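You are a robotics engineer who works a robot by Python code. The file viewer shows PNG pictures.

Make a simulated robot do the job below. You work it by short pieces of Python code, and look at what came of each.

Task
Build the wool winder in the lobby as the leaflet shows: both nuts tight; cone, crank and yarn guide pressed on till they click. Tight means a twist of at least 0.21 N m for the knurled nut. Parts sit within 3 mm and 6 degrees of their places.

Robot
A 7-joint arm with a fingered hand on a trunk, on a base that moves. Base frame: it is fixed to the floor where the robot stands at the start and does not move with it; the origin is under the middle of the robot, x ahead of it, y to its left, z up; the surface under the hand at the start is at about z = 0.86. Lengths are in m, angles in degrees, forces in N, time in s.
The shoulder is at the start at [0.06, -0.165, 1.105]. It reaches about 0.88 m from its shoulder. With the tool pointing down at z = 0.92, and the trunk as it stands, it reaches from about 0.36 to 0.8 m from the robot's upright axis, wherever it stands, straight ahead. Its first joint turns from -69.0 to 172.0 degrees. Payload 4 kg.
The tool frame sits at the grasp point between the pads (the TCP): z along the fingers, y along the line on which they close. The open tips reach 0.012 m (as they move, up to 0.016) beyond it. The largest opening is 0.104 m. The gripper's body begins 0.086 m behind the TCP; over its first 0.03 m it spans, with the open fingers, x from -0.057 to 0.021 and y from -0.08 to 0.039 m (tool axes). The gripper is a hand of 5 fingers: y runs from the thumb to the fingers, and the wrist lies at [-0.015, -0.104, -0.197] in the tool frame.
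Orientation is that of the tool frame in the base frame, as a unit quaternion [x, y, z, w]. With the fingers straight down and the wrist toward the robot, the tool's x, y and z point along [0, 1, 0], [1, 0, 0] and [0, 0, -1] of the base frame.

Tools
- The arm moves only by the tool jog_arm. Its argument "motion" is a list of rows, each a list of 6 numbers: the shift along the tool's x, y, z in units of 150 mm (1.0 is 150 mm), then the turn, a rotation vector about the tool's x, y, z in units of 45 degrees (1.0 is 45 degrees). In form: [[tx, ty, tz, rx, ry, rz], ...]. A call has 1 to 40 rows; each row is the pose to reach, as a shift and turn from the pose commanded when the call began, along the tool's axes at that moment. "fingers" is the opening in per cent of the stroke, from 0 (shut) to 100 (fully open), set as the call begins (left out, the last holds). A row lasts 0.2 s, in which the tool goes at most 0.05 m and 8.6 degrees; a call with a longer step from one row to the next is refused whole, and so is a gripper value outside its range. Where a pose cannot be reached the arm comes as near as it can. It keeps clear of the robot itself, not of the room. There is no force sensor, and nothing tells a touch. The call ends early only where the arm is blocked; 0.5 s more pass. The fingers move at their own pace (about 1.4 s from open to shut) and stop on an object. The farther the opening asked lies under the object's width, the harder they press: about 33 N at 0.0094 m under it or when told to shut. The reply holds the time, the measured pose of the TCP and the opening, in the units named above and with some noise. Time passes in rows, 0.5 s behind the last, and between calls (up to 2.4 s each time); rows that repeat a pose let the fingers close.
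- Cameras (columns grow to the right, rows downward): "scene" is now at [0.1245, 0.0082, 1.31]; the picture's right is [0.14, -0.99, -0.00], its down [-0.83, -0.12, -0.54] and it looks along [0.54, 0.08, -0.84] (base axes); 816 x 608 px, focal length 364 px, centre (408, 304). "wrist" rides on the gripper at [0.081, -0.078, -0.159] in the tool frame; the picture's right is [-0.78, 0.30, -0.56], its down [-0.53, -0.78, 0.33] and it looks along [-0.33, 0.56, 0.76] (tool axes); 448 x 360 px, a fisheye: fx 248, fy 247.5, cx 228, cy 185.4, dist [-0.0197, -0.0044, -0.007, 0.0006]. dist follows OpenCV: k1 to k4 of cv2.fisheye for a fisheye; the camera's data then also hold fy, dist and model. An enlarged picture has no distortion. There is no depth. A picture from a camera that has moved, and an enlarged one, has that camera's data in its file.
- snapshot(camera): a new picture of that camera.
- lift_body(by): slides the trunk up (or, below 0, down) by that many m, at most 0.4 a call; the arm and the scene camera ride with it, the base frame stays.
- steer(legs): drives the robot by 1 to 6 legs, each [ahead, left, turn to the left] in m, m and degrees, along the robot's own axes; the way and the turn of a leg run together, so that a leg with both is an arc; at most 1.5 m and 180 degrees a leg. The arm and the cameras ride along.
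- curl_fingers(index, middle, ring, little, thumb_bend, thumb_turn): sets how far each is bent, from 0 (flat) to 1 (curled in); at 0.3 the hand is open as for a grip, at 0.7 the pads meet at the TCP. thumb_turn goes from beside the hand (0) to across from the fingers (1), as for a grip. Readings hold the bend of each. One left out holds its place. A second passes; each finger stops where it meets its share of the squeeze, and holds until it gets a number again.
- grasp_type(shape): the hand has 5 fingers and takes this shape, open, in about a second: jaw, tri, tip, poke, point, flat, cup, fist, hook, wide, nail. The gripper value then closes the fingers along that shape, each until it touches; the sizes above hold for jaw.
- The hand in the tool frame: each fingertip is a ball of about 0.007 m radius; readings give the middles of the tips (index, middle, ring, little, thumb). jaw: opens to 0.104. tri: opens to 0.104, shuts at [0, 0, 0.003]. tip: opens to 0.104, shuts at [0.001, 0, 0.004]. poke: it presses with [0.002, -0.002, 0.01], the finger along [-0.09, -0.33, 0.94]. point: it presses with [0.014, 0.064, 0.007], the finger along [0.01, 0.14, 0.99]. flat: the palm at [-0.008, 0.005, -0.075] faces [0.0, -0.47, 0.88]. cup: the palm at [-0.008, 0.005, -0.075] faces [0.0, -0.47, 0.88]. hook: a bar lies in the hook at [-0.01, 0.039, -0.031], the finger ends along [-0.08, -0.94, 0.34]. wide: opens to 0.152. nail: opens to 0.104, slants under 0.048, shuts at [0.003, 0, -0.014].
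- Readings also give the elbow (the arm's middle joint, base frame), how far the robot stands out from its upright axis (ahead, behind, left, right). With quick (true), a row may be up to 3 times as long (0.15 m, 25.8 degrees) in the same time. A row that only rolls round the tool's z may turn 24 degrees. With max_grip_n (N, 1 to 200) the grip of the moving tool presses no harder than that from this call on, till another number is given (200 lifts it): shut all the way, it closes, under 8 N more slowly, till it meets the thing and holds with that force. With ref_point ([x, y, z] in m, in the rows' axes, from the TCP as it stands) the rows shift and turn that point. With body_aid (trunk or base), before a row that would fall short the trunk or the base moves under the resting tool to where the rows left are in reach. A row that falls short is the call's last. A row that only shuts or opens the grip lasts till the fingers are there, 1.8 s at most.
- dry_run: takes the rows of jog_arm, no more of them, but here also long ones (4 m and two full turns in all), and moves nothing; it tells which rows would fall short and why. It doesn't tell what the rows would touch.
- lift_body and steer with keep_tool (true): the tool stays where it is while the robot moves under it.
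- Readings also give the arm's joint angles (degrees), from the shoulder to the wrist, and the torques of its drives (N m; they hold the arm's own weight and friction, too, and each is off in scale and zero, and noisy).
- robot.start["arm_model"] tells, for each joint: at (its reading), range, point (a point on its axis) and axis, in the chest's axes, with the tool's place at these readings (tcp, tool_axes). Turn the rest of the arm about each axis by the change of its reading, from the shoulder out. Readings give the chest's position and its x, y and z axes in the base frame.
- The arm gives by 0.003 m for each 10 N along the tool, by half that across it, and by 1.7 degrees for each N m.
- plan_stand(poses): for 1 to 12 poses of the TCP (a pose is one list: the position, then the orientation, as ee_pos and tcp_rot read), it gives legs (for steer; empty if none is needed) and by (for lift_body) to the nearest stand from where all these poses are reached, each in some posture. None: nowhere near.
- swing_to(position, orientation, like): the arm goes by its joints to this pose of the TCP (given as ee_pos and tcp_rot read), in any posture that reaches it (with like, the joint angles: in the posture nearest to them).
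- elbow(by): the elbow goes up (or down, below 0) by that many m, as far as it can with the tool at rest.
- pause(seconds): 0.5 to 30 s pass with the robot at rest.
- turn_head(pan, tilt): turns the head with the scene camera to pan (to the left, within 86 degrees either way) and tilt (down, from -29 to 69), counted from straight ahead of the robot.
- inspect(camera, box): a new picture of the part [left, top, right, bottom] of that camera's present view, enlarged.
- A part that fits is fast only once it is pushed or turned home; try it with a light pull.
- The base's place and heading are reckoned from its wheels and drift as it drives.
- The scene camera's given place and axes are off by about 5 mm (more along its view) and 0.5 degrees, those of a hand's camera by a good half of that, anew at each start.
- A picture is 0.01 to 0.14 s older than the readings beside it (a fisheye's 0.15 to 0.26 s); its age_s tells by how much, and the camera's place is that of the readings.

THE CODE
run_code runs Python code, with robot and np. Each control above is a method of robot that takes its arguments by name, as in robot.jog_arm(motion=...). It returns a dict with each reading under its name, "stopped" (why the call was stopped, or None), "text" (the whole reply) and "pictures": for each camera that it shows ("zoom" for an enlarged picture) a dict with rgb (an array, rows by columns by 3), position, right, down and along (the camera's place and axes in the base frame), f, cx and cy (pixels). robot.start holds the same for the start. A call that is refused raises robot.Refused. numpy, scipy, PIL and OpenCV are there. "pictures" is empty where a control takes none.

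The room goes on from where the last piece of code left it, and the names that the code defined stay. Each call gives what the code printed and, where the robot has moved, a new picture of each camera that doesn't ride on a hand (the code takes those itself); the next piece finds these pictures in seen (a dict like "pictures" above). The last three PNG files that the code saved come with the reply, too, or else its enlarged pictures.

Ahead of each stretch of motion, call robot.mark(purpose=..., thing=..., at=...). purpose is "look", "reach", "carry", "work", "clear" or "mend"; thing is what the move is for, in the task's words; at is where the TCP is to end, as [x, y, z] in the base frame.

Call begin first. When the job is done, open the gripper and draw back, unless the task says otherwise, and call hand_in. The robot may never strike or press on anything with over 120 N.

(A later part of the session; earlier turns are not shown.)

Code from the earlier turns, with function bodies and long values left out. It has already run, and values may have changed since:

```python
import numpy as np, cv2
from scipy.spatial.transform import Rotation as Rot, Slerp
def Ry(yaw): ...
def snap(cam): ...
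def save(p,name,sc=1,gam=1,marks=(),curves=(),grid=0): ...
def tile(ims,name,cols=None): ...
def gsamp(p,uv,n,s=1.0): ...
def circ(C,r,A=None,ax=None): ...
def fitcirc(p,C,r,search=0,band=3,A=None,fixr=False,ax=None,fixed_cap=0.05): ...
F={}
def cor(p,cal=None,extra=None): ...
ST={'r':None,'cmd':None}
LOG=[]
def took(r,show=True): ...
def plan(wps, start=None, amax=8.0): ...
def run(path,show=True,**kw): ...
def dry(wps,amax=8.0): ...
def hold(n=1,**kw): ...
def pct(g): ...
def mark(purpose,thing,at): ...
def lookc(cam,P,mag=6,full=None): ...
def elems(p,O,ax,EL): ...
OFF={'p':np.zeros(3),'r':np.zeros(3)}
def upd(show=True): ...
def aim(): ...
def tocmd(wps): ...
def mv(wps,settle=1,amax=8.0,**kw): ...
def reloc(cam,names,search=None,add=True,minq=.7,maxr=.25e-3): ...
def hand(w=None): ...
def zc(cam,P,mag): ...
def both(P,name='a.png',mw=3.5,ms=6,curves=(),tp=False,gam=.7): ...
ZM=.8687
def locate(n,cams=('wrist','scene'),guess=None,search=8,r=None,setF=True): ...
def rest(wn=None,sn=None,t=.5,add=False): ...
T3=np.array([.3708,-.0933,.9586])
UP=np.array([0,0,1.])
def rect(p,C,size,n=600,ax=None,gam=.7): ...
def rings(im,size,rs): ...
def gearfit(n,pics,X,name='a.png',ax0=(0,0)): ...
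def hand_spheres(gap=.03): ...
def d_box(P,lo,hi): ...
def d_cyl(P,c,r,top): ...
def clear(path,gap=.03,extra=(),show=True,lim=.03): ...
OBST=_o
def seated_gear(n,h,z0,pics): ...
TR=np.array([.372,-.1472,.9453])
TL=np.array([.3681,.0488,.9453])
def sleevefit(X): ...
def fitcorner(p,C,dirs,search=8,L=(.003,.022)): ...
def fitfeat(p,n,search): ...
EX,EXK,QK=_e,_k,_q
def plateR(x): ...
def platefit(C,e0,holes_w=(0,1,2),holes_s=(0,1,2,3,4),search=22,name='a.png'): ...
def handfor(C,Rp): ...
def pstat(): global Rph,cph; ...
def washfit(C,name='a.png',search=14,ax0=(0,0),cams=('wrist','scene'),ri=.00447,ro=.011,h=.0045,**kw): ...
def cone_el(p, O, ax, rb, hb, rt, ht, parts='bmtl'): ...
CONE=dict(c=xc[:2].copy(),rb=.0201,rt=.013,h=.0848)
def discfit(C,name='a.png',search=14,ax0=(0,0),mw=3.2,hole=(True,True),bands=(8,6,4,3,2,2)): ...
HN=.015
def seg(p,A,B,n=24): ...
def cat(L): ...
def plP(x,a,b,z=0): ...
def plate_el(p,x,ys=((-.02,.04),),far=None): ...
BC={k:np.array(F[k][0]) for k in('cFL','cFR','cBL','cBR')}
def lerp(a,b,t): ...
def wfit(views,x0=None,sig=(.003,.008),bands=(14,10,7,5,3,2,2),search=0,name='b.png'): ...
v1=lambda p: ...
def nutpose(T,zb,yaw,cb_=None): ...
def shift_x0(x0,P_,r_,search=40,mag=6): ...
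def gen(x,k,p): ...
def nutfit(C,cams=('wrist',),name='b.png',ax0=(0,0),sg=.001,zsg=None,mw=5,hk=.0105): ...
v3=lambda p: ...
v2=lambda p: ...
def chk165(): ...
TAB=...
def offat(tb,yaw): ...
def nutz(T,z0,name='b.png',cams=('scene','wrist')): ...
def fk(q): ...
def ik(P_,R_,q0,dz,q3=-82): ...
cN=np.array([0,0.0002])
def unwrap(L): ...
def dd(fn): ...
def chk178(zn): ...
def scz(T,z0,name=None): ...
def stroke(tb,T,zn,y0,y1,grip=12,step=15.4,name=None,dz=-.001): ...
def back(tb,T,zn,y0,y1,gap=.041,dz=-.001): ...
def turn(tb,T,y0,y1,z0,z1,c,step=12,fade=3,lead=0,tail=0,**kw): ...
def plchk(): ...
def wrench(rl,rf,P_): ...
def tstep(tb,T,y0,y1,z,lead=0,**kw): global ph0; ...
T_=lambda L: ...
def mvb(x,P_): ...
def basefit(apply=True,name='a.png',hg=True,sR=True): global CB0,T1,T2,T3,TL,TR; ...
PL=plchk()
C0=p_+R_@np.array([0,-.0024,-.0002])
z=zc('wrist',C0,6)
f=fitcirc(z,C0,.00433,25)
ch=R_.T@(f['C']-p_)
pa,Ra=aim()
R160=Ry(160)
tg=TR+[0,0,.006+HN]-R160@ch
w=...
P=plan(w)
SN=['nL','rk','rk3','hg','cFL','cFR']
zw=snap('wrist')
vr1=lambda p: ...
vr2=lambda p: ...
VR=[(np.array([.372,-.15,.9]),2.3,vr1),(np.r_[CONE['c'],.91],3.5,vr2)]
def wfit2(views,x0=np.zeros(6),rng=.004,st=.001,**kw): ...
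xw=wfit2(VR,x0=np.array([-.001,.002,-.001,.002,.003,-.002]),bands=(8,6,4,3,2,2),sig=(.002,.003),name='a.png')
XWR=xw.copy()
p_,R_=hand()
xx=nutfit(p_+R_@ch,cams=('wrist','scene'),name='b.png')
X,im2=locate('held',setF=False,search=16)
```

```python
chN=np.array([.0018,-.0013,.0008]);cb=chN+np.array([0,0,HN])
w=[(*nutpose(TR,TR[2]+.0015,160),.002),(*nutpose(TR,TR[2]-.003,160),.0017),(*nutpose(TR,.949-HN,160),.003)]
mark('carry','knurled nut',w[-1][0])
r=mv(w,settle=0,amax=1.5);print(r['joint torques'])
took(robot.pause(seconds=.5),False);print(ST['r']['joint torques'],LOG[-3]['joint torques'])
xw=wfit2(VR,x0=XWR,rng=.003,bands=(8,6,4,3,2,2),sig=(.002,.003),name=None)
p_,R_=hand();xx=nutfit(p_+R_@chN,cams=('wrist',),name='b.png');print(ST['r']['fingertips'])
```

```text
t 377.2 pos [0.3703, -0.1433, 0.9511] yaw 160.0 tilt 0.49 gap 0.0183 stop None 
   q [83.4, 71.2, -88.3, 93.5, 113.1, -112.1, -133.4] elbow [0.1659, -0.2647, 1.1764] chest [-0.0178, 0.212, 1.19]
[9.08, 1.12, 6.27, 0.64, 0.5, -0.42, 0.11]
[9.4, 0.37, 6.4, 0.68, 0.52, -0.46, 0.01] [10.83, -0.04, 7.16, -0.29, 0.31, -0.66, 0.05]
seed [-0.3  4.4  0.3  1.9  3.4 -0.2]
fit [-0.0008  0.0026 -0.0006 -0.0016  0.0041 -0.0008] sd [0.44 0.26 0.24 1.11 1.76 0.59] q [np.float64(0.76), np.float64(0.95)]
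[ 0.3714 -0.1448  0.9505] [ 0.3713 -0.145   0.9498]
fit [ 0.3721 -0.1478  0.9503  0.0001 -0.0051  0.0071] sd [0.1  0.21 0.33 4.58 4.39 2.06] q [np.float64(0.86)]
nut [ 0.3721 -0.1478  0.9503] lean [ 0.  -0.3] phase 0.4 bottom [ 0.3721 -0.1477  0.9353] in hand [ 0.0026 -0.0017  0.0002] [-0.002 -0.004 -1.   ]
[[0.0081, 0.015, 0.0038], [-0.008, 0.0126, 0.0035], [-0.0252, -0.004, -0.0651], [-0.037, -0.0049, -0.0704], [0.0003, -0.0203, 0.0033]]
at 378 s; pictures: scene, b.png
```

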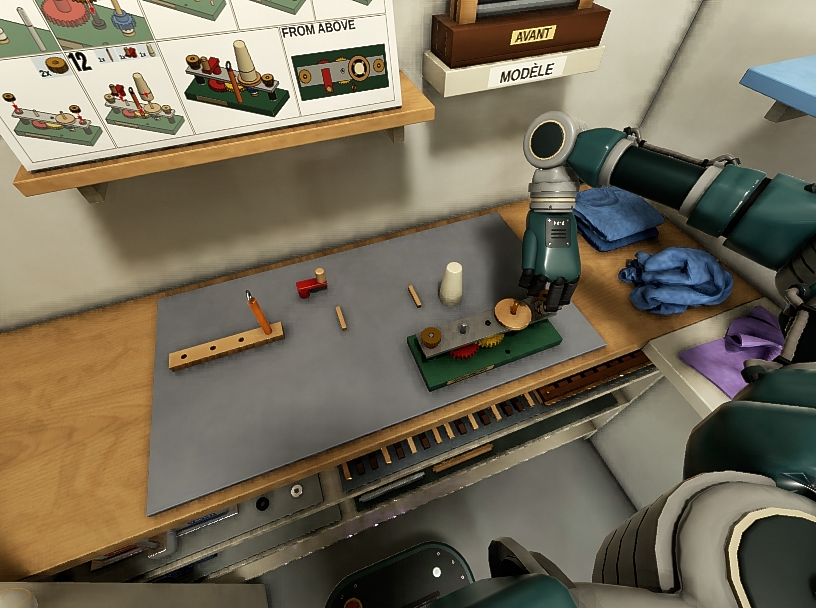

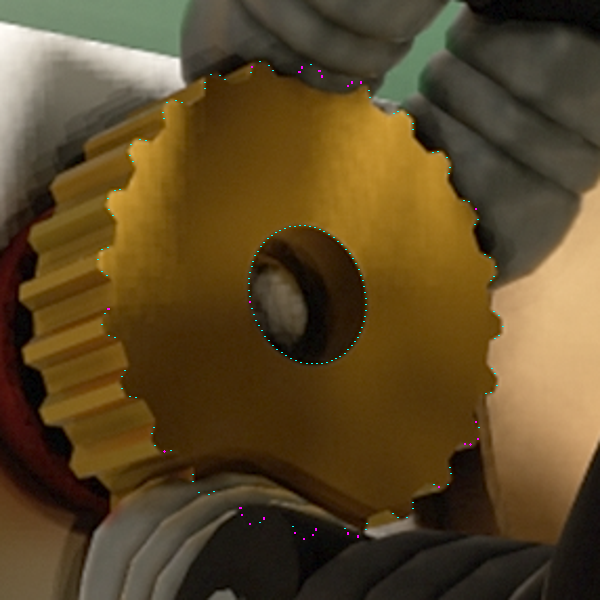

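```python
TAB['R']={160:np.array([.9,-3.4,-1.4,.28,.4,0]),100:np.array([.8,-2.3,-1.,.1,.2,0]),45:np.array([1.4,-1.3,-.7,-.15,.05,-.07]),0:np.array([.8,-.8,0,-.2,.05,-.1]),-55:np.array([.3,-.5,0,-.2,0,-.1])}
mark('work','knurled nut',[TR[0],TR[1],0.949])
r=turn('R',TR,160,45,.9494,.949,np.array([.002,-.0015]),step=13);print(r['joint torques'])
WN=['nL','plK','hg','rk'];SN=['nL','rk','rk3','hg','cFL','plK']
rest();p_,R_=hand();print(p_,aim()[0],ST['r']['joint torques'],ST['r']['fingertips'])
o=nutz(TR,.950);print('nut in hand',R_.T@(np.r_[TR[:2],o[0][2]]-p_))
rl=[r,ST['r']];fr=[q for q in LOG if 209<q['t']<212];wrench(rl,fr,np.r_[TR[:2],.945]);print(fr[-1]['joint angles'])
```

```text
t 380.1 pos [0.3741, -0.1482, 0.9497] yaw 45.1 tilt 0.51 gap 0.0175 stop None 
   q [79.5, 100.8, -88.2, 114.5, 112.2, -50.9, -41.3] elbow [-0.0041, -0.288, 1.1983] chest [-0.0188, 0.211, 1.1879]
[1.67, 2.49, 5.88, 0.9, 0.3, -0.38, 0.12]
wrist reloc [ 0.4  1.2  0.2  0.1 -0.4  1.3] {'nL': 0.05, 'plK': 0.28, 'hg': 0.16}
scene reloc [ 0.1  0.  -0.1  0.1  0.1  0. ] {'nL': 0.04, 'rk': 0.02, 'rk3': 0.01, 'hg': 0.04, 'cFL': 0.03, 'plK': 0.04}
[ 0.374  -0.1481  0.9498] [ 0.3744 -0.1475  0.949 ] [2.65, 1.71, 6.0, 1.04, 0.33, -0.54, 0.25] [[0.0076, 0.016, 0.0033], [-0.0085, 0.0141, 0.0041], [-0.0252, -0.004, -0.0651], [-0.037, -0.0049, -0.0704], [0.0003, -0.0203, 0.0033]]
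scene nut z 0.94987 dxy [-0.07 -0.05] phase 8.16
wrist nut z 0.94981 dxy [-0.   -0.22] phase 8.01
nut in hand [ 0.0021 -0.0008 -0.0001]
hand exerts F [-1.6  2.7 -2.6] M [-0.17  0.31 -0.01] sd [1.09 0.75 0.88 0.22 0.22 0.15] res [ 0.7  0.8 -0.9  0.2  0.5  0.6 -0.3]
[73.9, 99.6, -87.4, 113.8, 111.2, -46.9, -42.2]
at 381 s; pictures: scene, b.png
```

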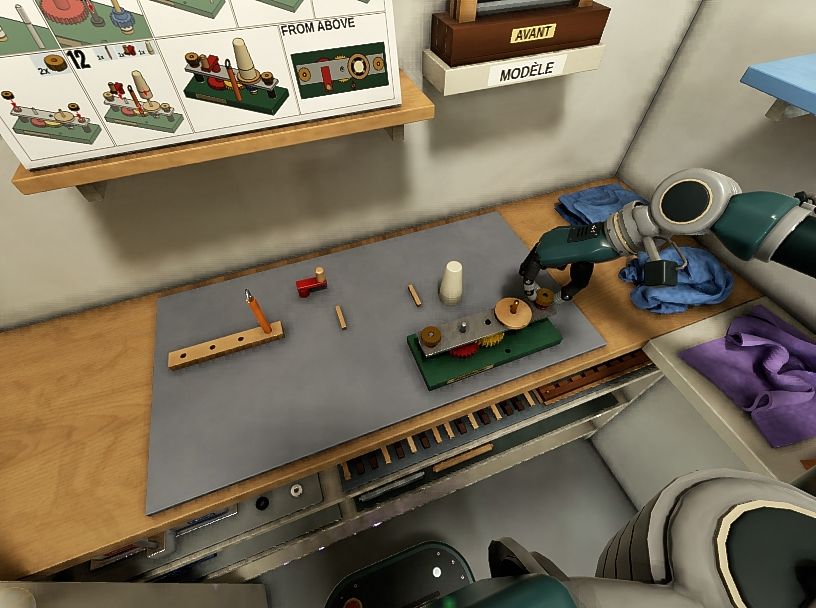

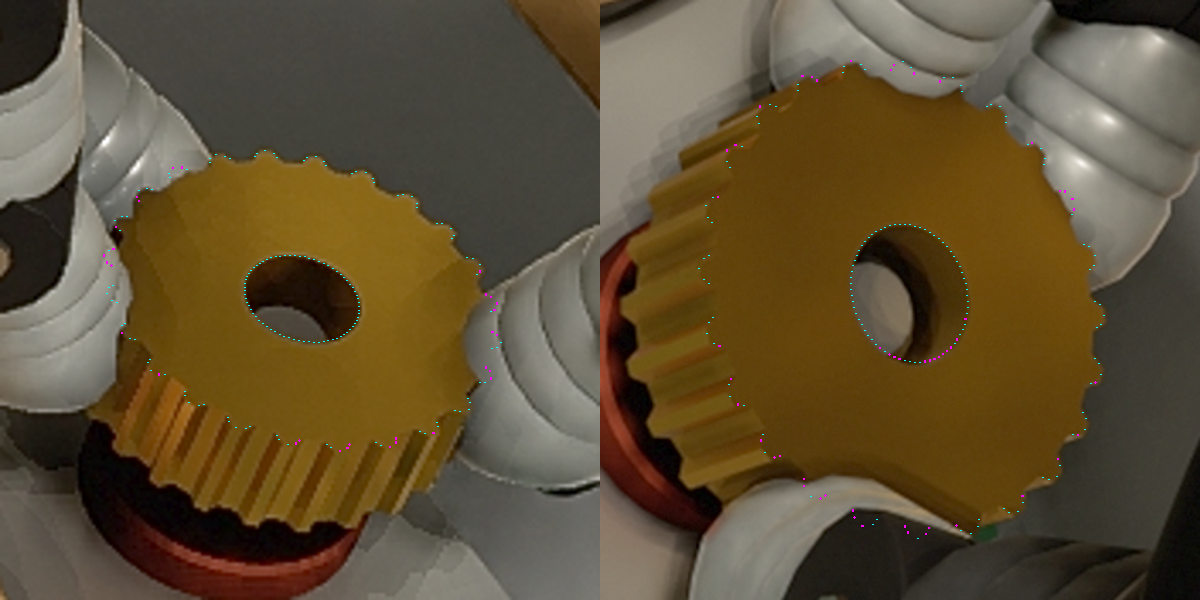

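```python
r=turn('R',TR,45,-55,.9492,.9490,np.array([.002,-.0012]),step=13);print(r['joint torques'])
r1=hold(1,fingers=pct(.037));took(robot.pause(seconds=.5),False);wrench([r],[r1,ST['r']],np.r_[TR[:2],.945])
zw=snap('wrist');save(zw,'w.png',2,.6)
both(TR+[0,0,.0],'b.png',mw=2.2,ms=6,curves=[circ(TR+[0,0,.0042],.00433),circ(F['dsk'][0],.0288)])
```

```text
t 382.9 pos [0.3694, -0.1501, 0.9493] yaw -54.8 tilt 0.62 gap 0.0188 stop None 
   q [76.5, 89.6, -85.5, 135.6, 47.5, -91.4, 103.0] elbow [0.0625, -0.2912, 1.1848] chest [-0.0197, 0.211, 1.189]
[3.88, 1.66, 5.31, -0.38, -0.84, -0.17, 0.09]
t 384.4 pos [0.3695, -0.151, 0.9478] yaw -54.7 tilt 0.26 gap 0.0374 stop None 
   q [76.4, 89.3, -85.6, 135.4, 47.2, -91.7, 102.9] elbow [0.0642, -0.2895, 1.1873] chest [-0.0192, 0.2105, 1.1889]
hand exerts F [ 3.1 -0.2 -5.4] M [-0.17  0.16 -0.2 ] sd [1.07 0.88 1.   0.22 0.23 0.15] res [ 0.9  0.8 -0.8  0.2 -0.   0.5  0. ]
at 385 s; pictures: scene, w.png, b.png
```

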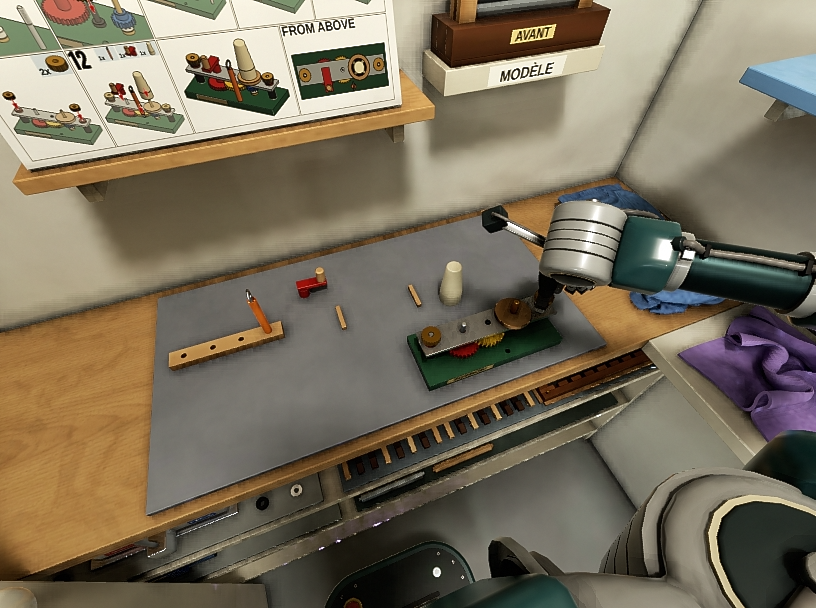

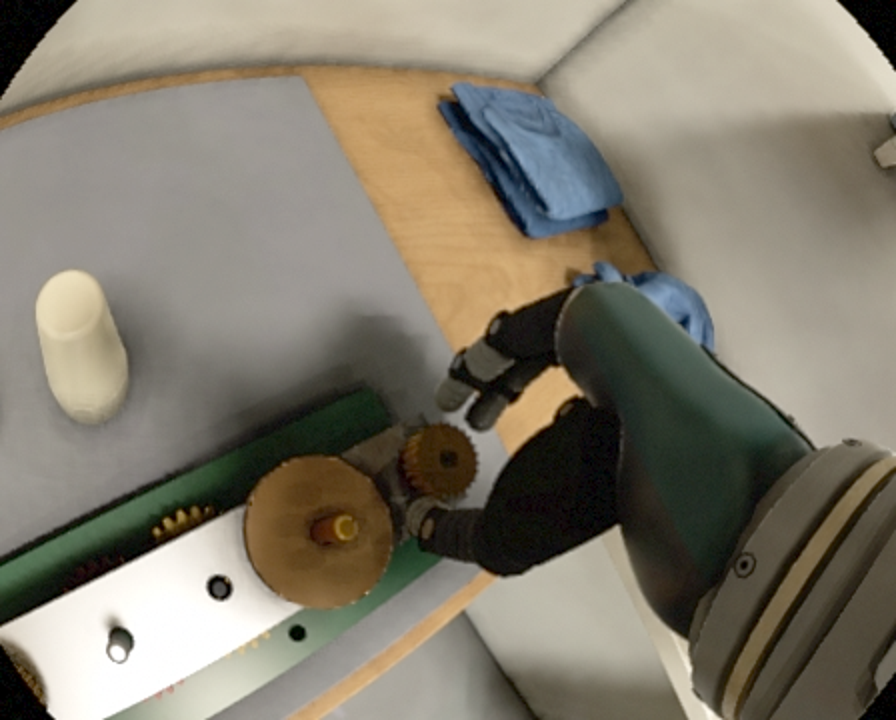

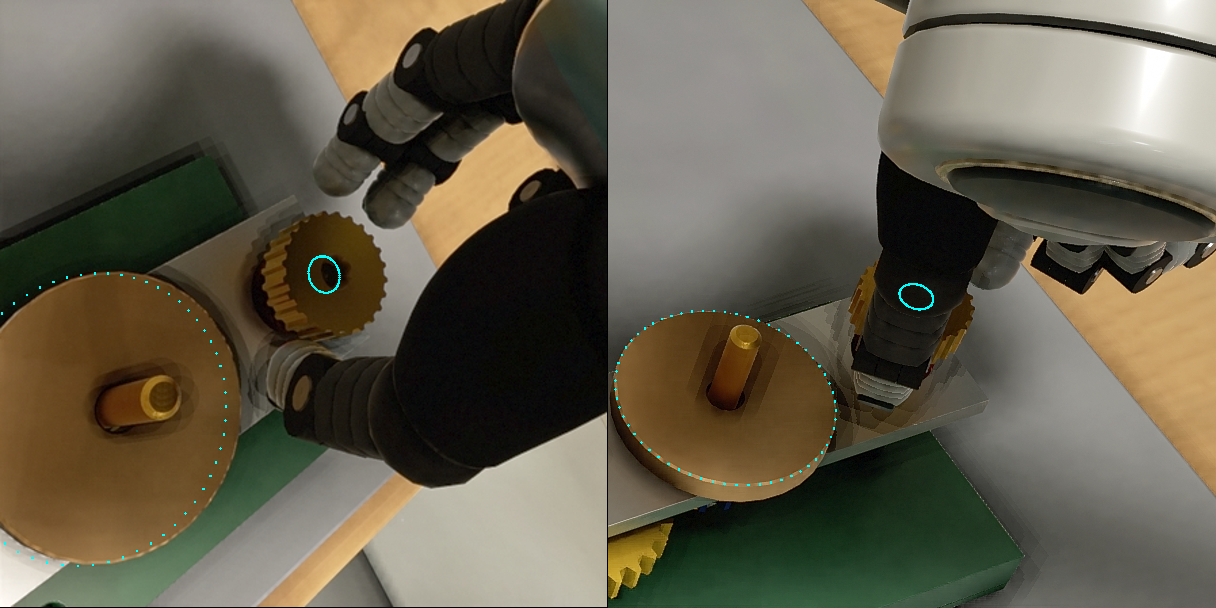

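```python
vm1=lambda p:cat([elems(p,F['dsk'][0],UP,[('c',.0288,0,180,110)]),elems(p,F['plK'][0],UP,[('c',.00503,0,0,180,1.2)]),elems(p,F['hg'][0],UP,[('c',.0042,0,0,180,1.2)]),seg(p,plP(PL,.0219,-.112,-.0001),plP(PL,.0219,-.075,-.0001),14)])
VM=[(F['dsk'][0]+[-.005,.01,-.01],2.2,vm1),(np.r_[CONE['c'],.91],3.5,vr2)]
xw=wfit2(VM,rng=.005,bands=(8,6,4,3,2,2),sig=(.002,.003),name='a.png');XWM=xw.copy()
p_,R_=hand();print('off',((p_-ST['cmd'][0])*1e3).round(2),np.degrees(Rot.from_matrix(R_@ST['cmd'][1].T).as_rotvec()).round(2))
o=nutz(TR,.9495,cams=('wrist',));print('nut in hand',R_.T@(np.r_[TR[:2],o[0][2]]-p_))
```

```text
seed [-4.   0.5  0.   0.   0.   0. ]
fit [-0.003  -0.0005 -0.0009 -0.0025 -0.0012 -0.0022] sd [0.21 0.29 0.14 1.14 1.01 0.98] q [np.float64(0.85), np.float64(0.98)]
[ 0.3718 -0.151   0.9476] [ 0.3709 -0.1493  0.949 ]
off [ 1.14 -2.26 -1.39] [0.01 0.36 0.15]
wrist nut z 0.94949 dxy [ 0.38 -0.07] phase 11.04
nut in hand [ 0.0023 -0.0031 -0.0019]
at 385 s; pictures: a.png, b.png
```

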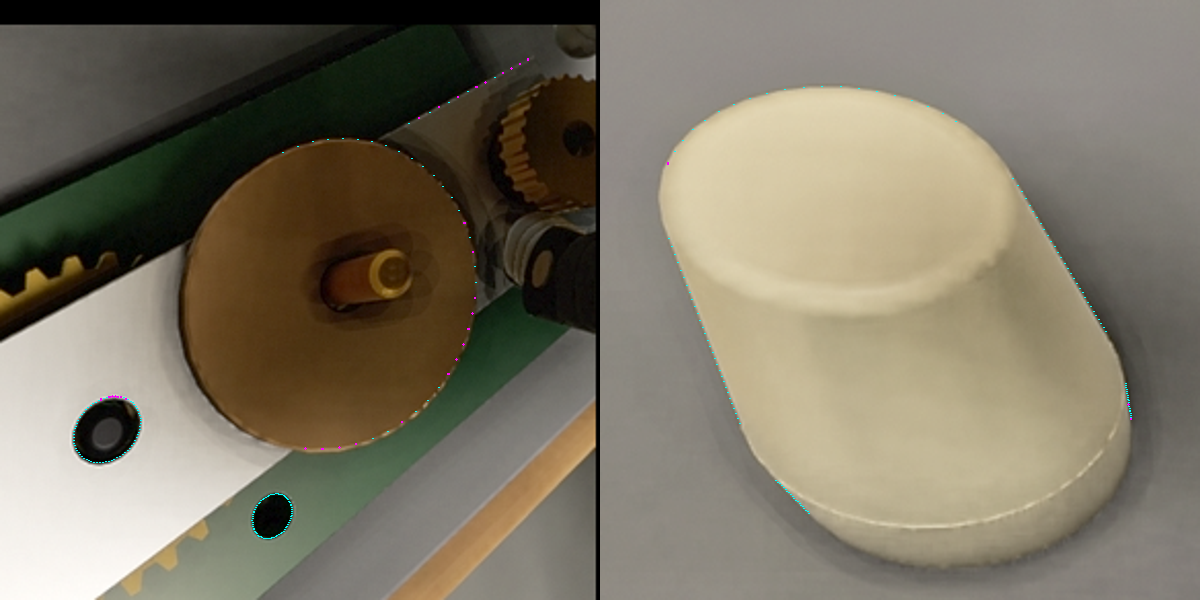

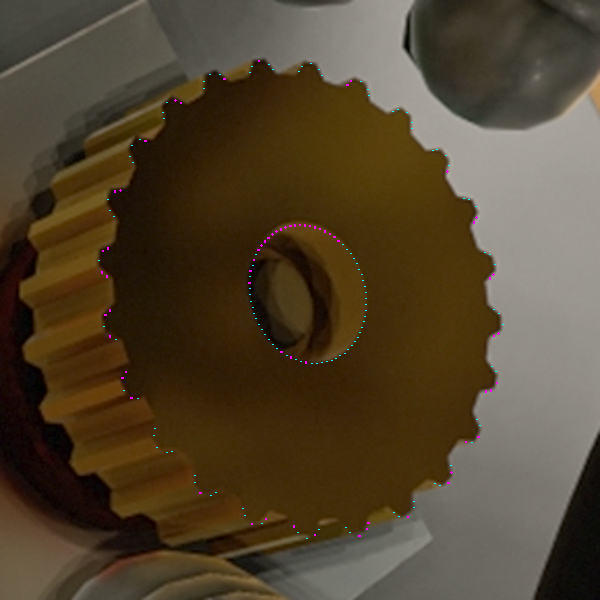

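```python
TAB['R'][-55]=np.array([1.0,-2.0,-1.2,0,.25,.1]);TAB['R'][0]=np.array([1.1,-1.5,-.8,-.15,.1,0]);TAB['R'][45]=np.array([1.3,-1.5,-.7,-.15,.05,-.07])
def backR(y0,y1,z0,z1,lift=.009,gap=.037,T=None,tb='R'):
    T=TR if T is None else T
    n=int(np.ceil((y1-y0-32)/22));ys=[y0+8,y0+16]+list(np.linspace(y0+16,y1-16,n+1)[1:])+[y1-8,y1];zt=max(z0,z1)+lift
    zs=[(z0+zt)/2]+[zt]*(n+1)+[(z1+zt)/2,z1];W=[]
    for y,z in zip(ys,zs):
        op,orr=offat(tb,y);R=Ry(y);W.append((np.r_[T[:2],z]-R@np.r_[cN,0]-op,Rot.from_rotvec(-orr).as_matrix()@R))
    lead=[ST['cmd']] if abs(ST['r']['finger_gap']-gap)>.004 else []
    r=run(lead+W,show=False,**({'fingers':pct(gap)} if lead else {}));OFF['p'],OFF['r']=offat(tb,y1);print('  back t',r['t'],r['ee_pos'],r['finger_gap'],r['joint angles'][5],r['stopped']);return r
zt=lambda zn:max(zn+.0005,.9474)
zn=.9495
r=backR(-55,155,.949,zt(zn))
took(robot.pause(seconds=.5),False)
xw=wfit2(VR,x0=XWR,rng=.003,bands=(8,6,4,3,2,2),sig=(.002,.003),name=None)
p_,R_=hand();print('off',((p_-ST['cmd'][0])*1e3).round(2),np.degrees(Rot.from_matrix(R_@ST['cmd'][1].T).as_rotvec()).round(2))
reloc('scene',SN,add=False);o=nutz(TR,zn);print('nut in hand',R_.T@(np.r_[TR[:2],zn]-p_))
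```

```text
back t 388.0 [0.3704, -0.1455, 0.9495] 0.0374 -111.4 None
seed [-0.8  3.9  0.3  1.9  3.4 -0.2]
fit [-0.0013  0.0035 -0.0014  0.003   0.0043 -0.0014] sd [0.43 0.3  0.25 1.22 1.73 0.6 ] q [np.float64(0.78), np.float64(0.94)]
[ 0.3712 -0.1462  0.9498] [ 0.3721 -0.1472  0.95  ]
off [ 0.02 -2.26 -1.59] [ 0.47  0.36 -0.11]
scene reloc [ 0.1  0.  -0.1  0.1  0.1  0. ] {'nL': 0.05, 'rk': 0.02, 'rk3': 0.01, 'hg': 0.06, 'cFL': 0.04, 'plK': 0.06}
scene nut z 0.94952 dxy [-0.02 -0.02] phase 10.67
wrist nut z 0.94872 dxy [ 0.05 -0.03] phase 10.67
nut in hand [ 0.0006 -0.001   0.0003]
at 388 s; pictures: scene, b.png
```

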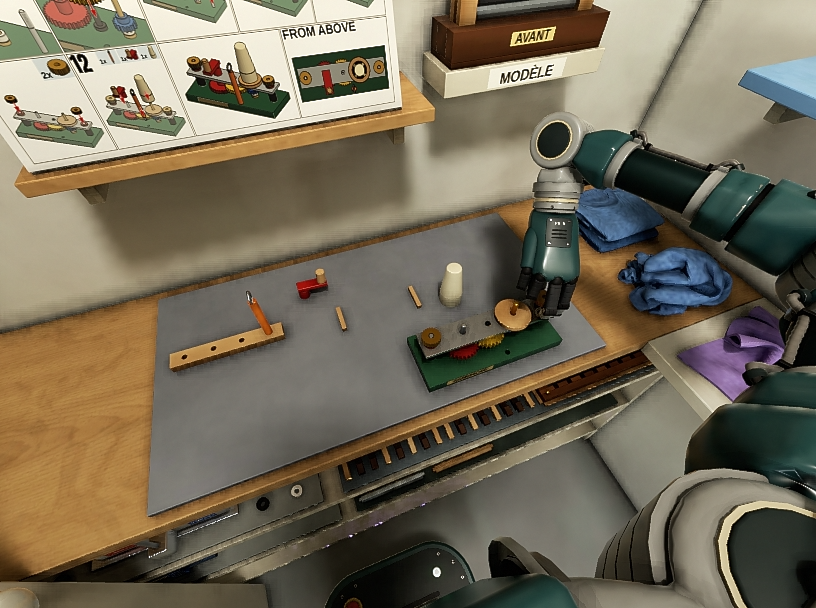

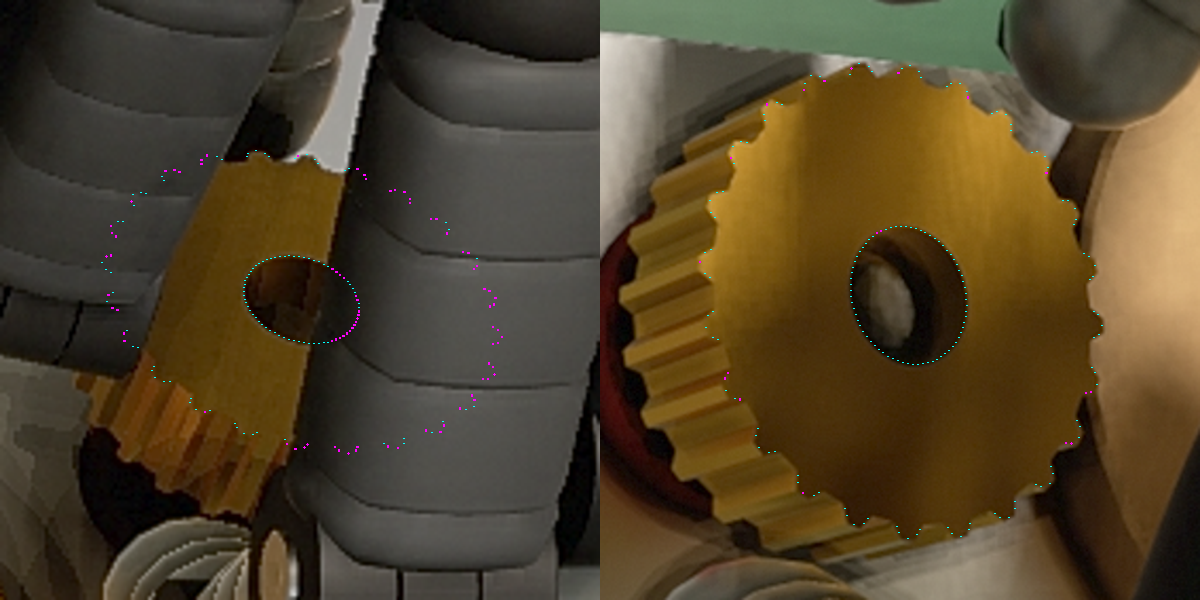

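```python
TAB['R'][160]=np.array([.3,-2.7,-1.3,.35,.4,0]);TAB['R'][100]=np.array([.6,-2.1,-1.,.1,.2,0])
def scz(T,z0,name=None):
    import contextlib,io
    with contextlib.redirect_stdout(io.StringIO()) as f:
        reloc('scene',SN,add=False);o=nutz(T,z0,cams=('scene',),name=name)
    return o[0],f.getvalue().splitlines()[0]
for i in range(5):
    z1=zn-.0007
    r=turn('R',TR,155,-55,zt(zn),zt(z1),cN,step=15.5,lead=1,fingers=0,max_grip_n=11,show=False)
    print('t',r['t'],r['ee_pos'],r['finger_gap'],r['joint torques'],r['stopped'])
    if r['stopped'] or r['finger_gap']<.012: break
    r=backR(-55,155,zt(z1),zt(z1))
    x_,s=scz(TR,z1,'b.png');print('   nut z %.5f phase %.1f'%(x_[2],np.degrees(x_[3])%15),s)
    d=zn-x_[2];zn=x_[2]
    if r['stopped'] or not(.0004<d<.001): break
```

```text
t 392.8 [0.3698, -0.1486, 0.949] 0.0203 [5.56, 1.58, 6.82, 1.43, -0.7, 0.3, 0.18] None
  back t 397.0 [0.3719, -0.1455, 0.9496] 0.0379 -112.1 None
   nut z 0.94880 phase 8.6 scene reloc [ 0.2  0.  -0.2  0.   0.1 -0.1] {'nL': 0.04, 'rk': 0.01, 'rk3': 0.02, 'hg': 0.05, 'cFL': 0.01, 'plK': 0.03}
t 401.6 [0.371, -0.1481, 0.9488] 0.0221 [6.01, 2.32, 6.29, 1.38, -0.48, 0.5, 0.12] None
  back t 405.8 [0.3704, -0.1467, 0.9477] 0.0358 -113.0 None
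   nut z 0.94804 phase 9.0 scene reloc [ 0.2 -0.  -0.1  0.1 -0.  -0.1] {'nL': 0.04, 'rk': 0.01, 'rk3': 0.01, 'hg': 0.06, 'cFL': 0.02, 'plK': 0.04}
t 409.9 [0.3705, -0.147, 0.9477] 0.0177 [5.24, 3.41, 6.52, 0.92, -0.65, -0.04, 0.14] None
  back t 414.5 [0.3704, -0.1462, 0.9492] 0.0349 -114.3 None
   nut z 0.94724 phase 11.9 scene reloc [ 0.2 -0.  -0.2  0.2  0.1 -0.1] {'nL': 0.06, 'rk': 0.02, 'rk3': 0.02, 'hg': 0.06, 'cFL': 0.03, 'plK': 0.04}
t 418.6 [0.3703, -0.1465, 0.9478] 0.0177 [5.6, 2.97, 7.0, 1.33, -0.62, 0.45, 0.2] None
  back t 423.2 [0.3709, -0.1465, 0.9472] 0.0362 -114.7 None
   nut z 0.94661 phase 12.3 scene reloc [ 0.3 -0.  -0.   0.1 -0.  -0.2] {'nL': 0.04, 'rk': 0.01, 'rk3': 0.01, 'hg': 0.06, 'cFL': 0.05, 'plK': 0.02}
t 427.2 [0.3699, -0.1476, 0.9482] 0.0193 [6.39, 5.44, 6.84, 0.01, -0.98, -0.02, 0.11] None
  back t 431.8 [0.3718, -0.1464, 0.9472] 0.0365 -114.9 None
   nut z 0.94590 phase 12.9 scene reloc [ 0.3 -0.  -0.   0.2 -0.1 -0.2] {'nL': 0.04, 'rk': 0.03, 'rk3': 0.02, 'hg': 0.08, 'cFL': 0.06, 'plK': 0.04}
at 432 s; pictures: scene, b.png
```

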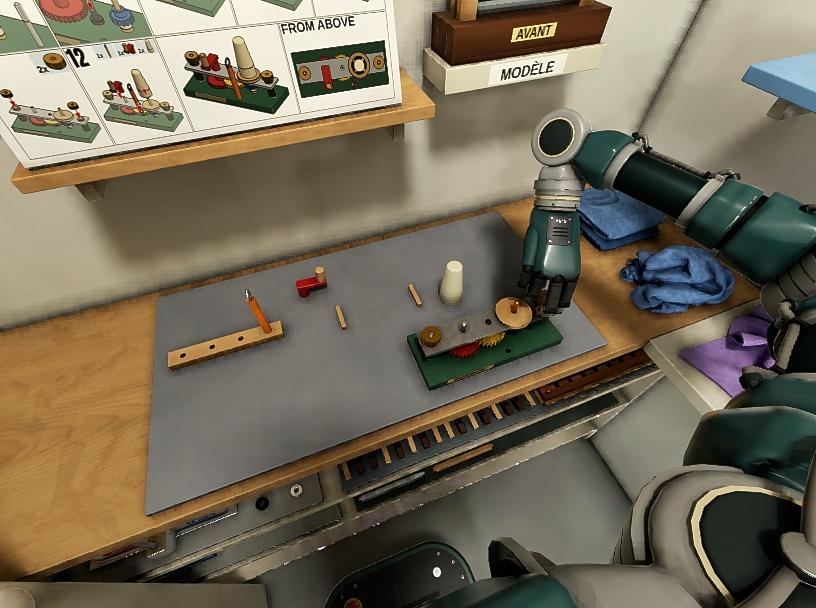

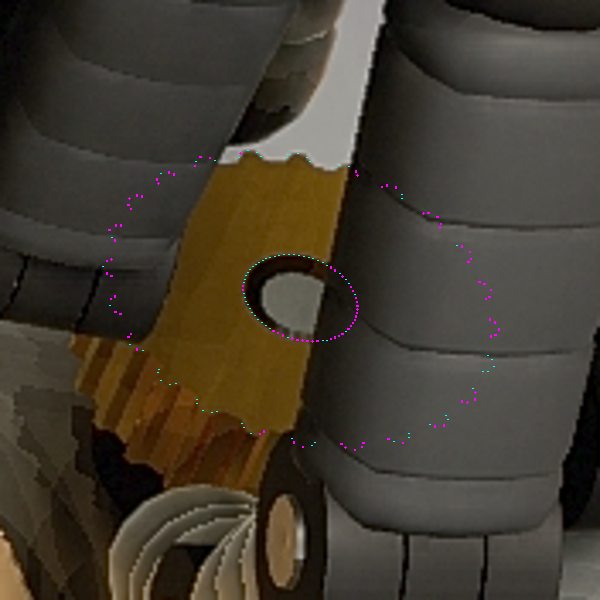

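```python
z1=zn-.0007
r=turn('R',TR,155,-55,zt(zn),zt(z1),cN,step=15.5,lead=1,fingers=0,max_grip_n=10,show=False)
print('t',r['t'],r['ee_pos'],r['finger_gap'],r['joint torques'],r['stopped'],r['fingertips'])
r=backR(-55,35,zt(z1),.9432,lift=.001)
took(robot.pause(seconds=.5),False);free=[r,ST['r']]
WN=['nL','plK','hg','rk'];rest(t=0);p_,R_=hand();print('off',((p_-ST['cmd'][0])*1e3).round(2),np.degrees(Rot.from_matrix(R_@ST['cmd'][1].T).as_rotvec()).round(2))
o=nutz(TR,z1);print('nut in hand',R_.T@(np.r_[TR[:2],o[0][2]]-p_));ph0=np.degrees(o[0][3])%15;znT=o[0][2]
```

```text
t 436.0 [0.3706, -0.1471, 0.9477] 0.0198 [6.48, 6.74, 6.49, 0.17, -1.02, -0.34, 0.1] None [[0.0095, 0.0178, 0.0038], [-0.008, 0.017, 0.0027], [-0.0253, -0.004, -0.0657], [-0.0364, -0.0052, -0.0703], [0.0, -0.0179, 0.0031]]
  back t 439.1 [0.3696, -0.1466, 0.9427] 0.0368 -37.3 None
wrist reloc [-0.5  0.6  0.8  1.1 -0.9 -0.7] {'nL': 0.08, 'plK': 0.28, 'hg': 0.21}
scene reloc [ 0.3 -0.  -0.1  0.2 -0.1 -0.2] {'nL': 0.05, 'rk': 0.02, 'rk3': 0.0, 'hg': 0.06, 'cFL': 0.04, 'plK': 0.03}
off [-0.   -1.95 -1.57] [-0.06  0.22  0.02]
scene nut z 0.94520 dxy [-0.09 -0.07] phase 1.03
wrist nut z 0.94525 dxy [-0.04 -0.27] phase 1.06
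nut in hand [-0.0003  0.0015 -0.0029]
at 440 s; pictures: scene, b.png
```

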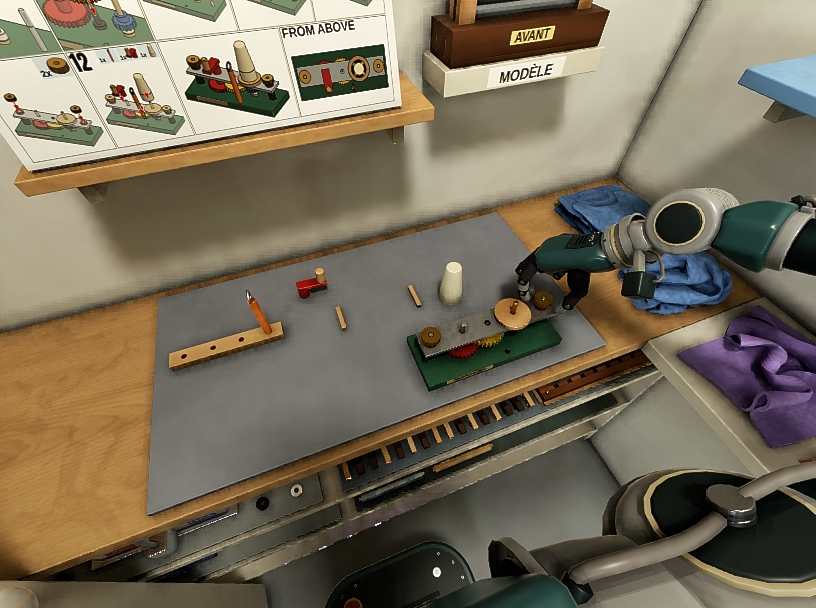

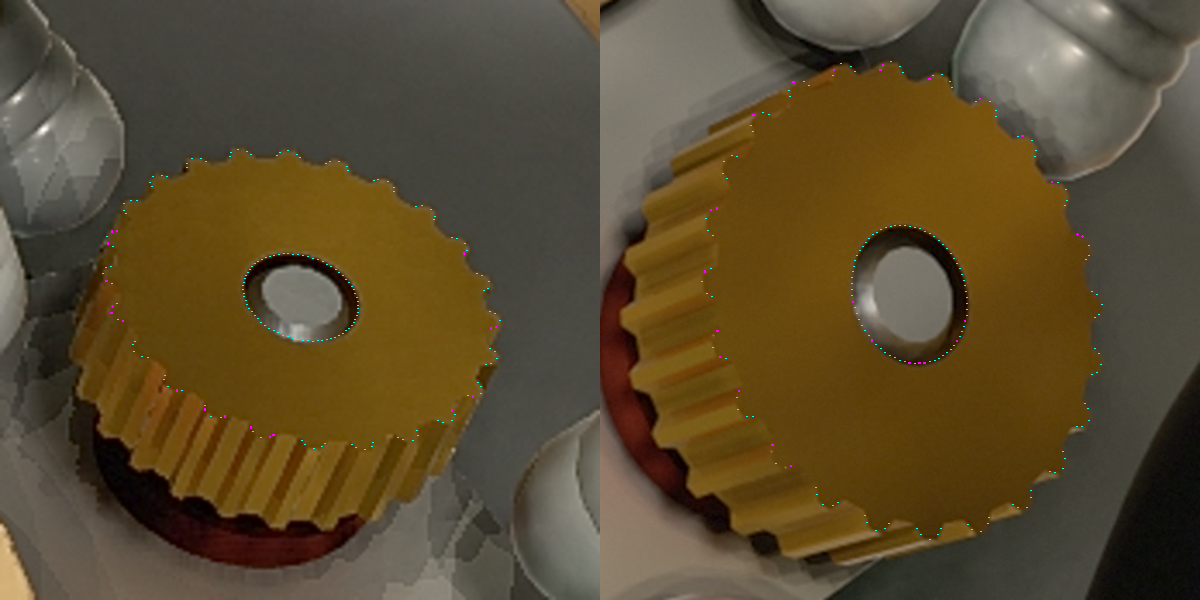

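```python
TAB['R'][45]=np.array([.7,-1.8,-1.2,-.1,.15,0]);TAB['R'][0]=np.array([.7,-1.7,-1.1,-.1,.15,0])
def tstep(tb,T,y0,y1,z,lead=0,**kw):
    global ph0
    r=turn(tb,T,y0,y1,z,z,cN,step=8,lead=lead,show=False,**kw);took(robot.pause(seconds=.5),False);r2=ST['r']
    import contextlib,io
    with contextlib.redirect_stdout(io.StringIO()) as f:
        reloc('scene',SN,add=False);reloc('wrist',WN,add=False);o=nutz(T,znT,name='b.png')
    phs=[np.degrees(x[3])%15 for x in o]
    print('yaw',y1,'z',[round(x[2],5) for x in o],'phase',np.round(phs,1),'lag of nut behind hand (mod 15)',np.round([((y0-y1)-(ph0-p)+3)%15-3 for p in phs],1),'pos',r2['ee_pos'],'gap',r2['finger_gap'],[r2['fingertips'][i] for i in(0,1,4)],r['stopped'])
    print('   ',r['joint torques'],r2['joint torques']);ph0=phs[0];return [r,r2]
mark('work','knurled nut',[TR[0],TR[1],0.9425])
rl=tstep('R',TR,35,13,.9425,lead=1,fingers=0,max_grip_n=25)
```

```text
yaw 13 z [np.float64(0.94515), np.float64(0.94509)] phase [12.2 11.9] lag of nut behind hand (mod 15) [3.1 2.9] pos [0.3699, -0.1476, 0.9425] gap 0.017 [[0.0086, 0.0159, 0.0032], [-0.0081, 0.0166, 0.0042], [-0.0017, -0.0184, 0.0019]] None
    [3.12, 10.3, 6.88, -1.44, -0.45, 0.76, -0.01] [3.53, 10.03, 7.32, -1.45, -0.49, 0.65, 0.04]
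at 442 s; pictures: scene, b.png
```

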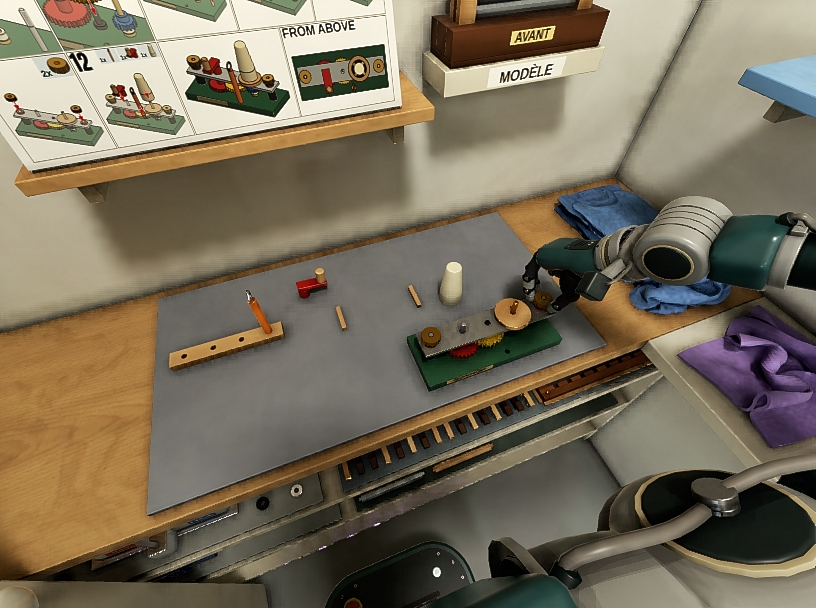

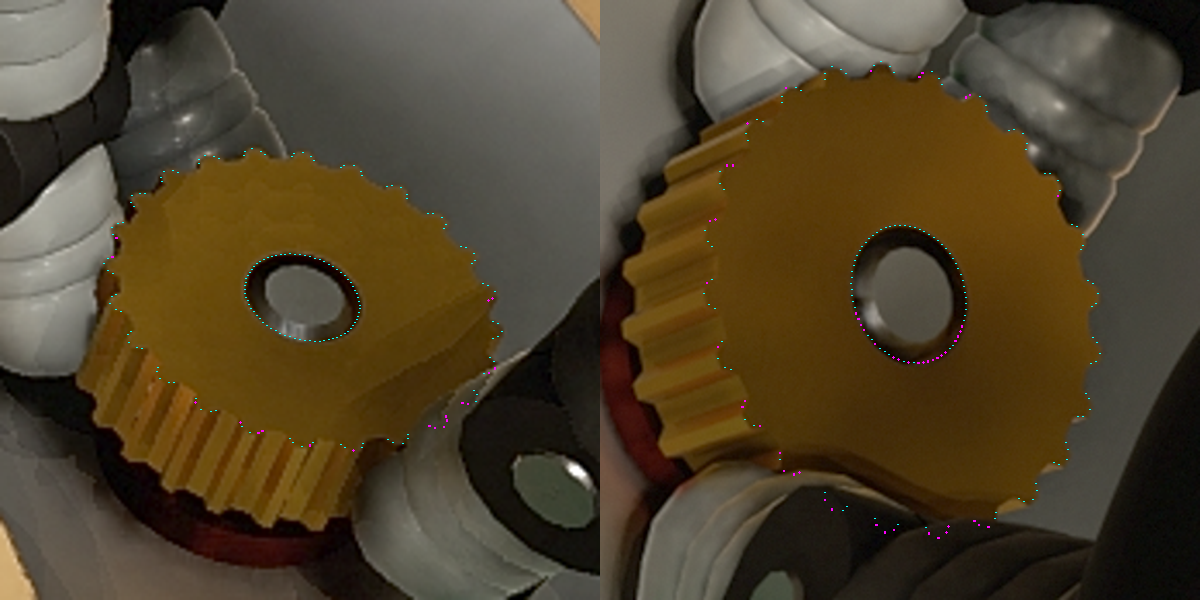

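```python
print(ST['r']['joint angles'],ST['r']['elbow'])
rl=tstep('R',TR,13,1,.9425)
if np.mean([q['joint torques'][6] for q in rl])<.25: rl=tstep('R',TR,1,-11,.9423)
```

```text
[40.2, 107.8, -59.9, 126.7, 79.0, -31.3, 17.3] [-0.0113, -0.2807, 1.2655]
yaw 1 z [np.float64(0.94508), np.float64(0.94515)] phase [0.7 0.7] lag of nut behind hand (mod 15) [0.6 0.6] pos [0.37, -0.1475, 0.9428] gap 0.0169 [[0.0086, 0.0159, 0.0032], [-0.0081, 0.0166, 0.0042], [0.0005, -0.0176, 0.0031]] None
    [4.24, 9.79, 7.74, -0.77, -0.51, 0.56, 0.14] [4.48, 9.33, 7.94, -0.64, -0.6, 0.82, 0.2]
yaw -11 z [np.float64(0.94512), np.float64(0.94518)] phase [6.1 4.8] lag of nut behind hand (mod 15) [2.4 1.1] pos [0.3721, -0.1467, 0.9411] gap 0.0171 [[0.0091, 0.0149, 0.0048], [-0.0091, 0.0159, 0.0046], [0.0068, -0.0171, 0.0027]] None
    [5.4, 8.91, 8.55, -0.49, -1.04, 0.5, 0.33] [4.82, 9.52, 8.3, -1.44, -0.98, 0.36, 0.16]
at 446 s; pictures: scene, b.png
```

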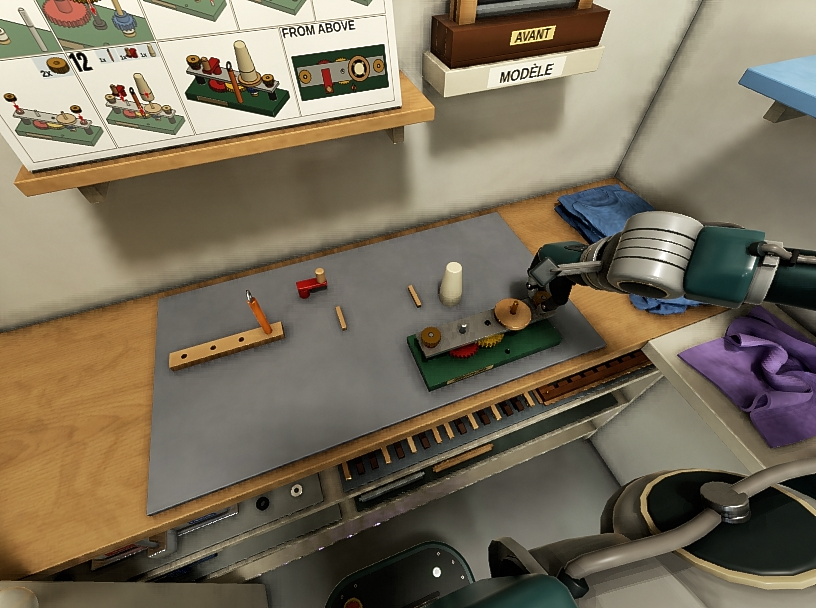

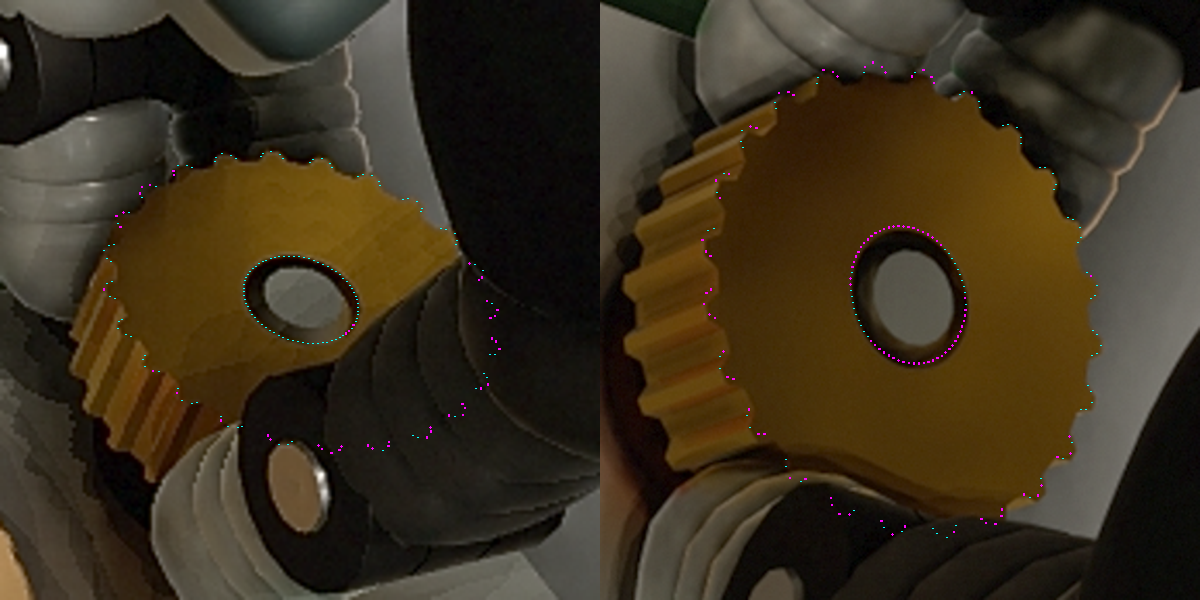

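```python
r1=hold(1,fingers=pct(.034));took(robot.pause(seconds=.5),False);r2=ST['r'];free=[r1,r2]
wrench(rl,free,np.r_[TR[:2],.94]);print(r1['joint torques'],r2['joint torques'],r2['fingertips'])
reloc('scene',SN,add=False);reloc('wrist',['plK','hg','dsk','nL'],add=False);p_,R_=hand();print('off',((p_-ST['cmd'][0])*1e3).round(2),np.degrees(Rot.from_matrix(R_@ST['cmd'][1].T).as_rotvec()).round(2))
o=nutz(TR,.9451);print('nut in hand',R_.T@(np.r_[TR[:2],o[0][2]]-p_));ph0=np.degrees(o[0][3])%15
```

```text
t 448.0 pos [0.3696, -0.1464, 0.9437] yaw -11.0 tilt 0.47 gap 0.035 stop None 
   q [44.1, 105.1, -61.5, 133.8, 52.0, -47.2, 62.0] elbow [-0.008, -0.2794, 1.2472] chest [-0.0199, 0.2108, 1.1898]
hand exerts F [ 2.5 -0.2  4.6] M [-0.09  0.26 -0.25] sd [1.24 0.85 1.08 0.22 0.25 0.16] res [-0.3  0.8 -0.5  0.3 -0.6  0.7  0.2]
[2.71, 8.95, 5.88, 0.09, -0.72, 0.38, 0.06] [3.43, 8.85, 6.56, -0.32, -0.64, 0.28, 0.07] [[0.0098, 0.024, 0.0037], [-0.0085, 0.0244, 0.0041], [-0.0249, -0.0075, -0.0544], [-0.0361, -0.0091, -0.0615], [-0.0003, -0.0243, 0.003]]
scene reloc [ 0.3 -0.  -0.1  0.3 -0.  -0.2] {'nL': 0.07, 'rk': 0.02, 'rk3': 0.01, 'hg': 0.06, 'cFL': 0.04, 'plK': 0.02}
wrist reloc [-0.3  1.5 -0.1 -3.  -1.6  3. ] {'plK': 0.13, 'hg': 0.12}
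off [-0.98 -0.22 -0.76] [ 0.15 -0.11 -0.24]
scene nut z 0.94518 dxy [-0.08 -0.07] phase 6.59
wrist nut z 0.94513 dxy [-0.19 -0.16] phase 6.62
nut in hand [-0.0012  0.0022 -0.0025]
at 448 s; pictures: scene, b.png
```

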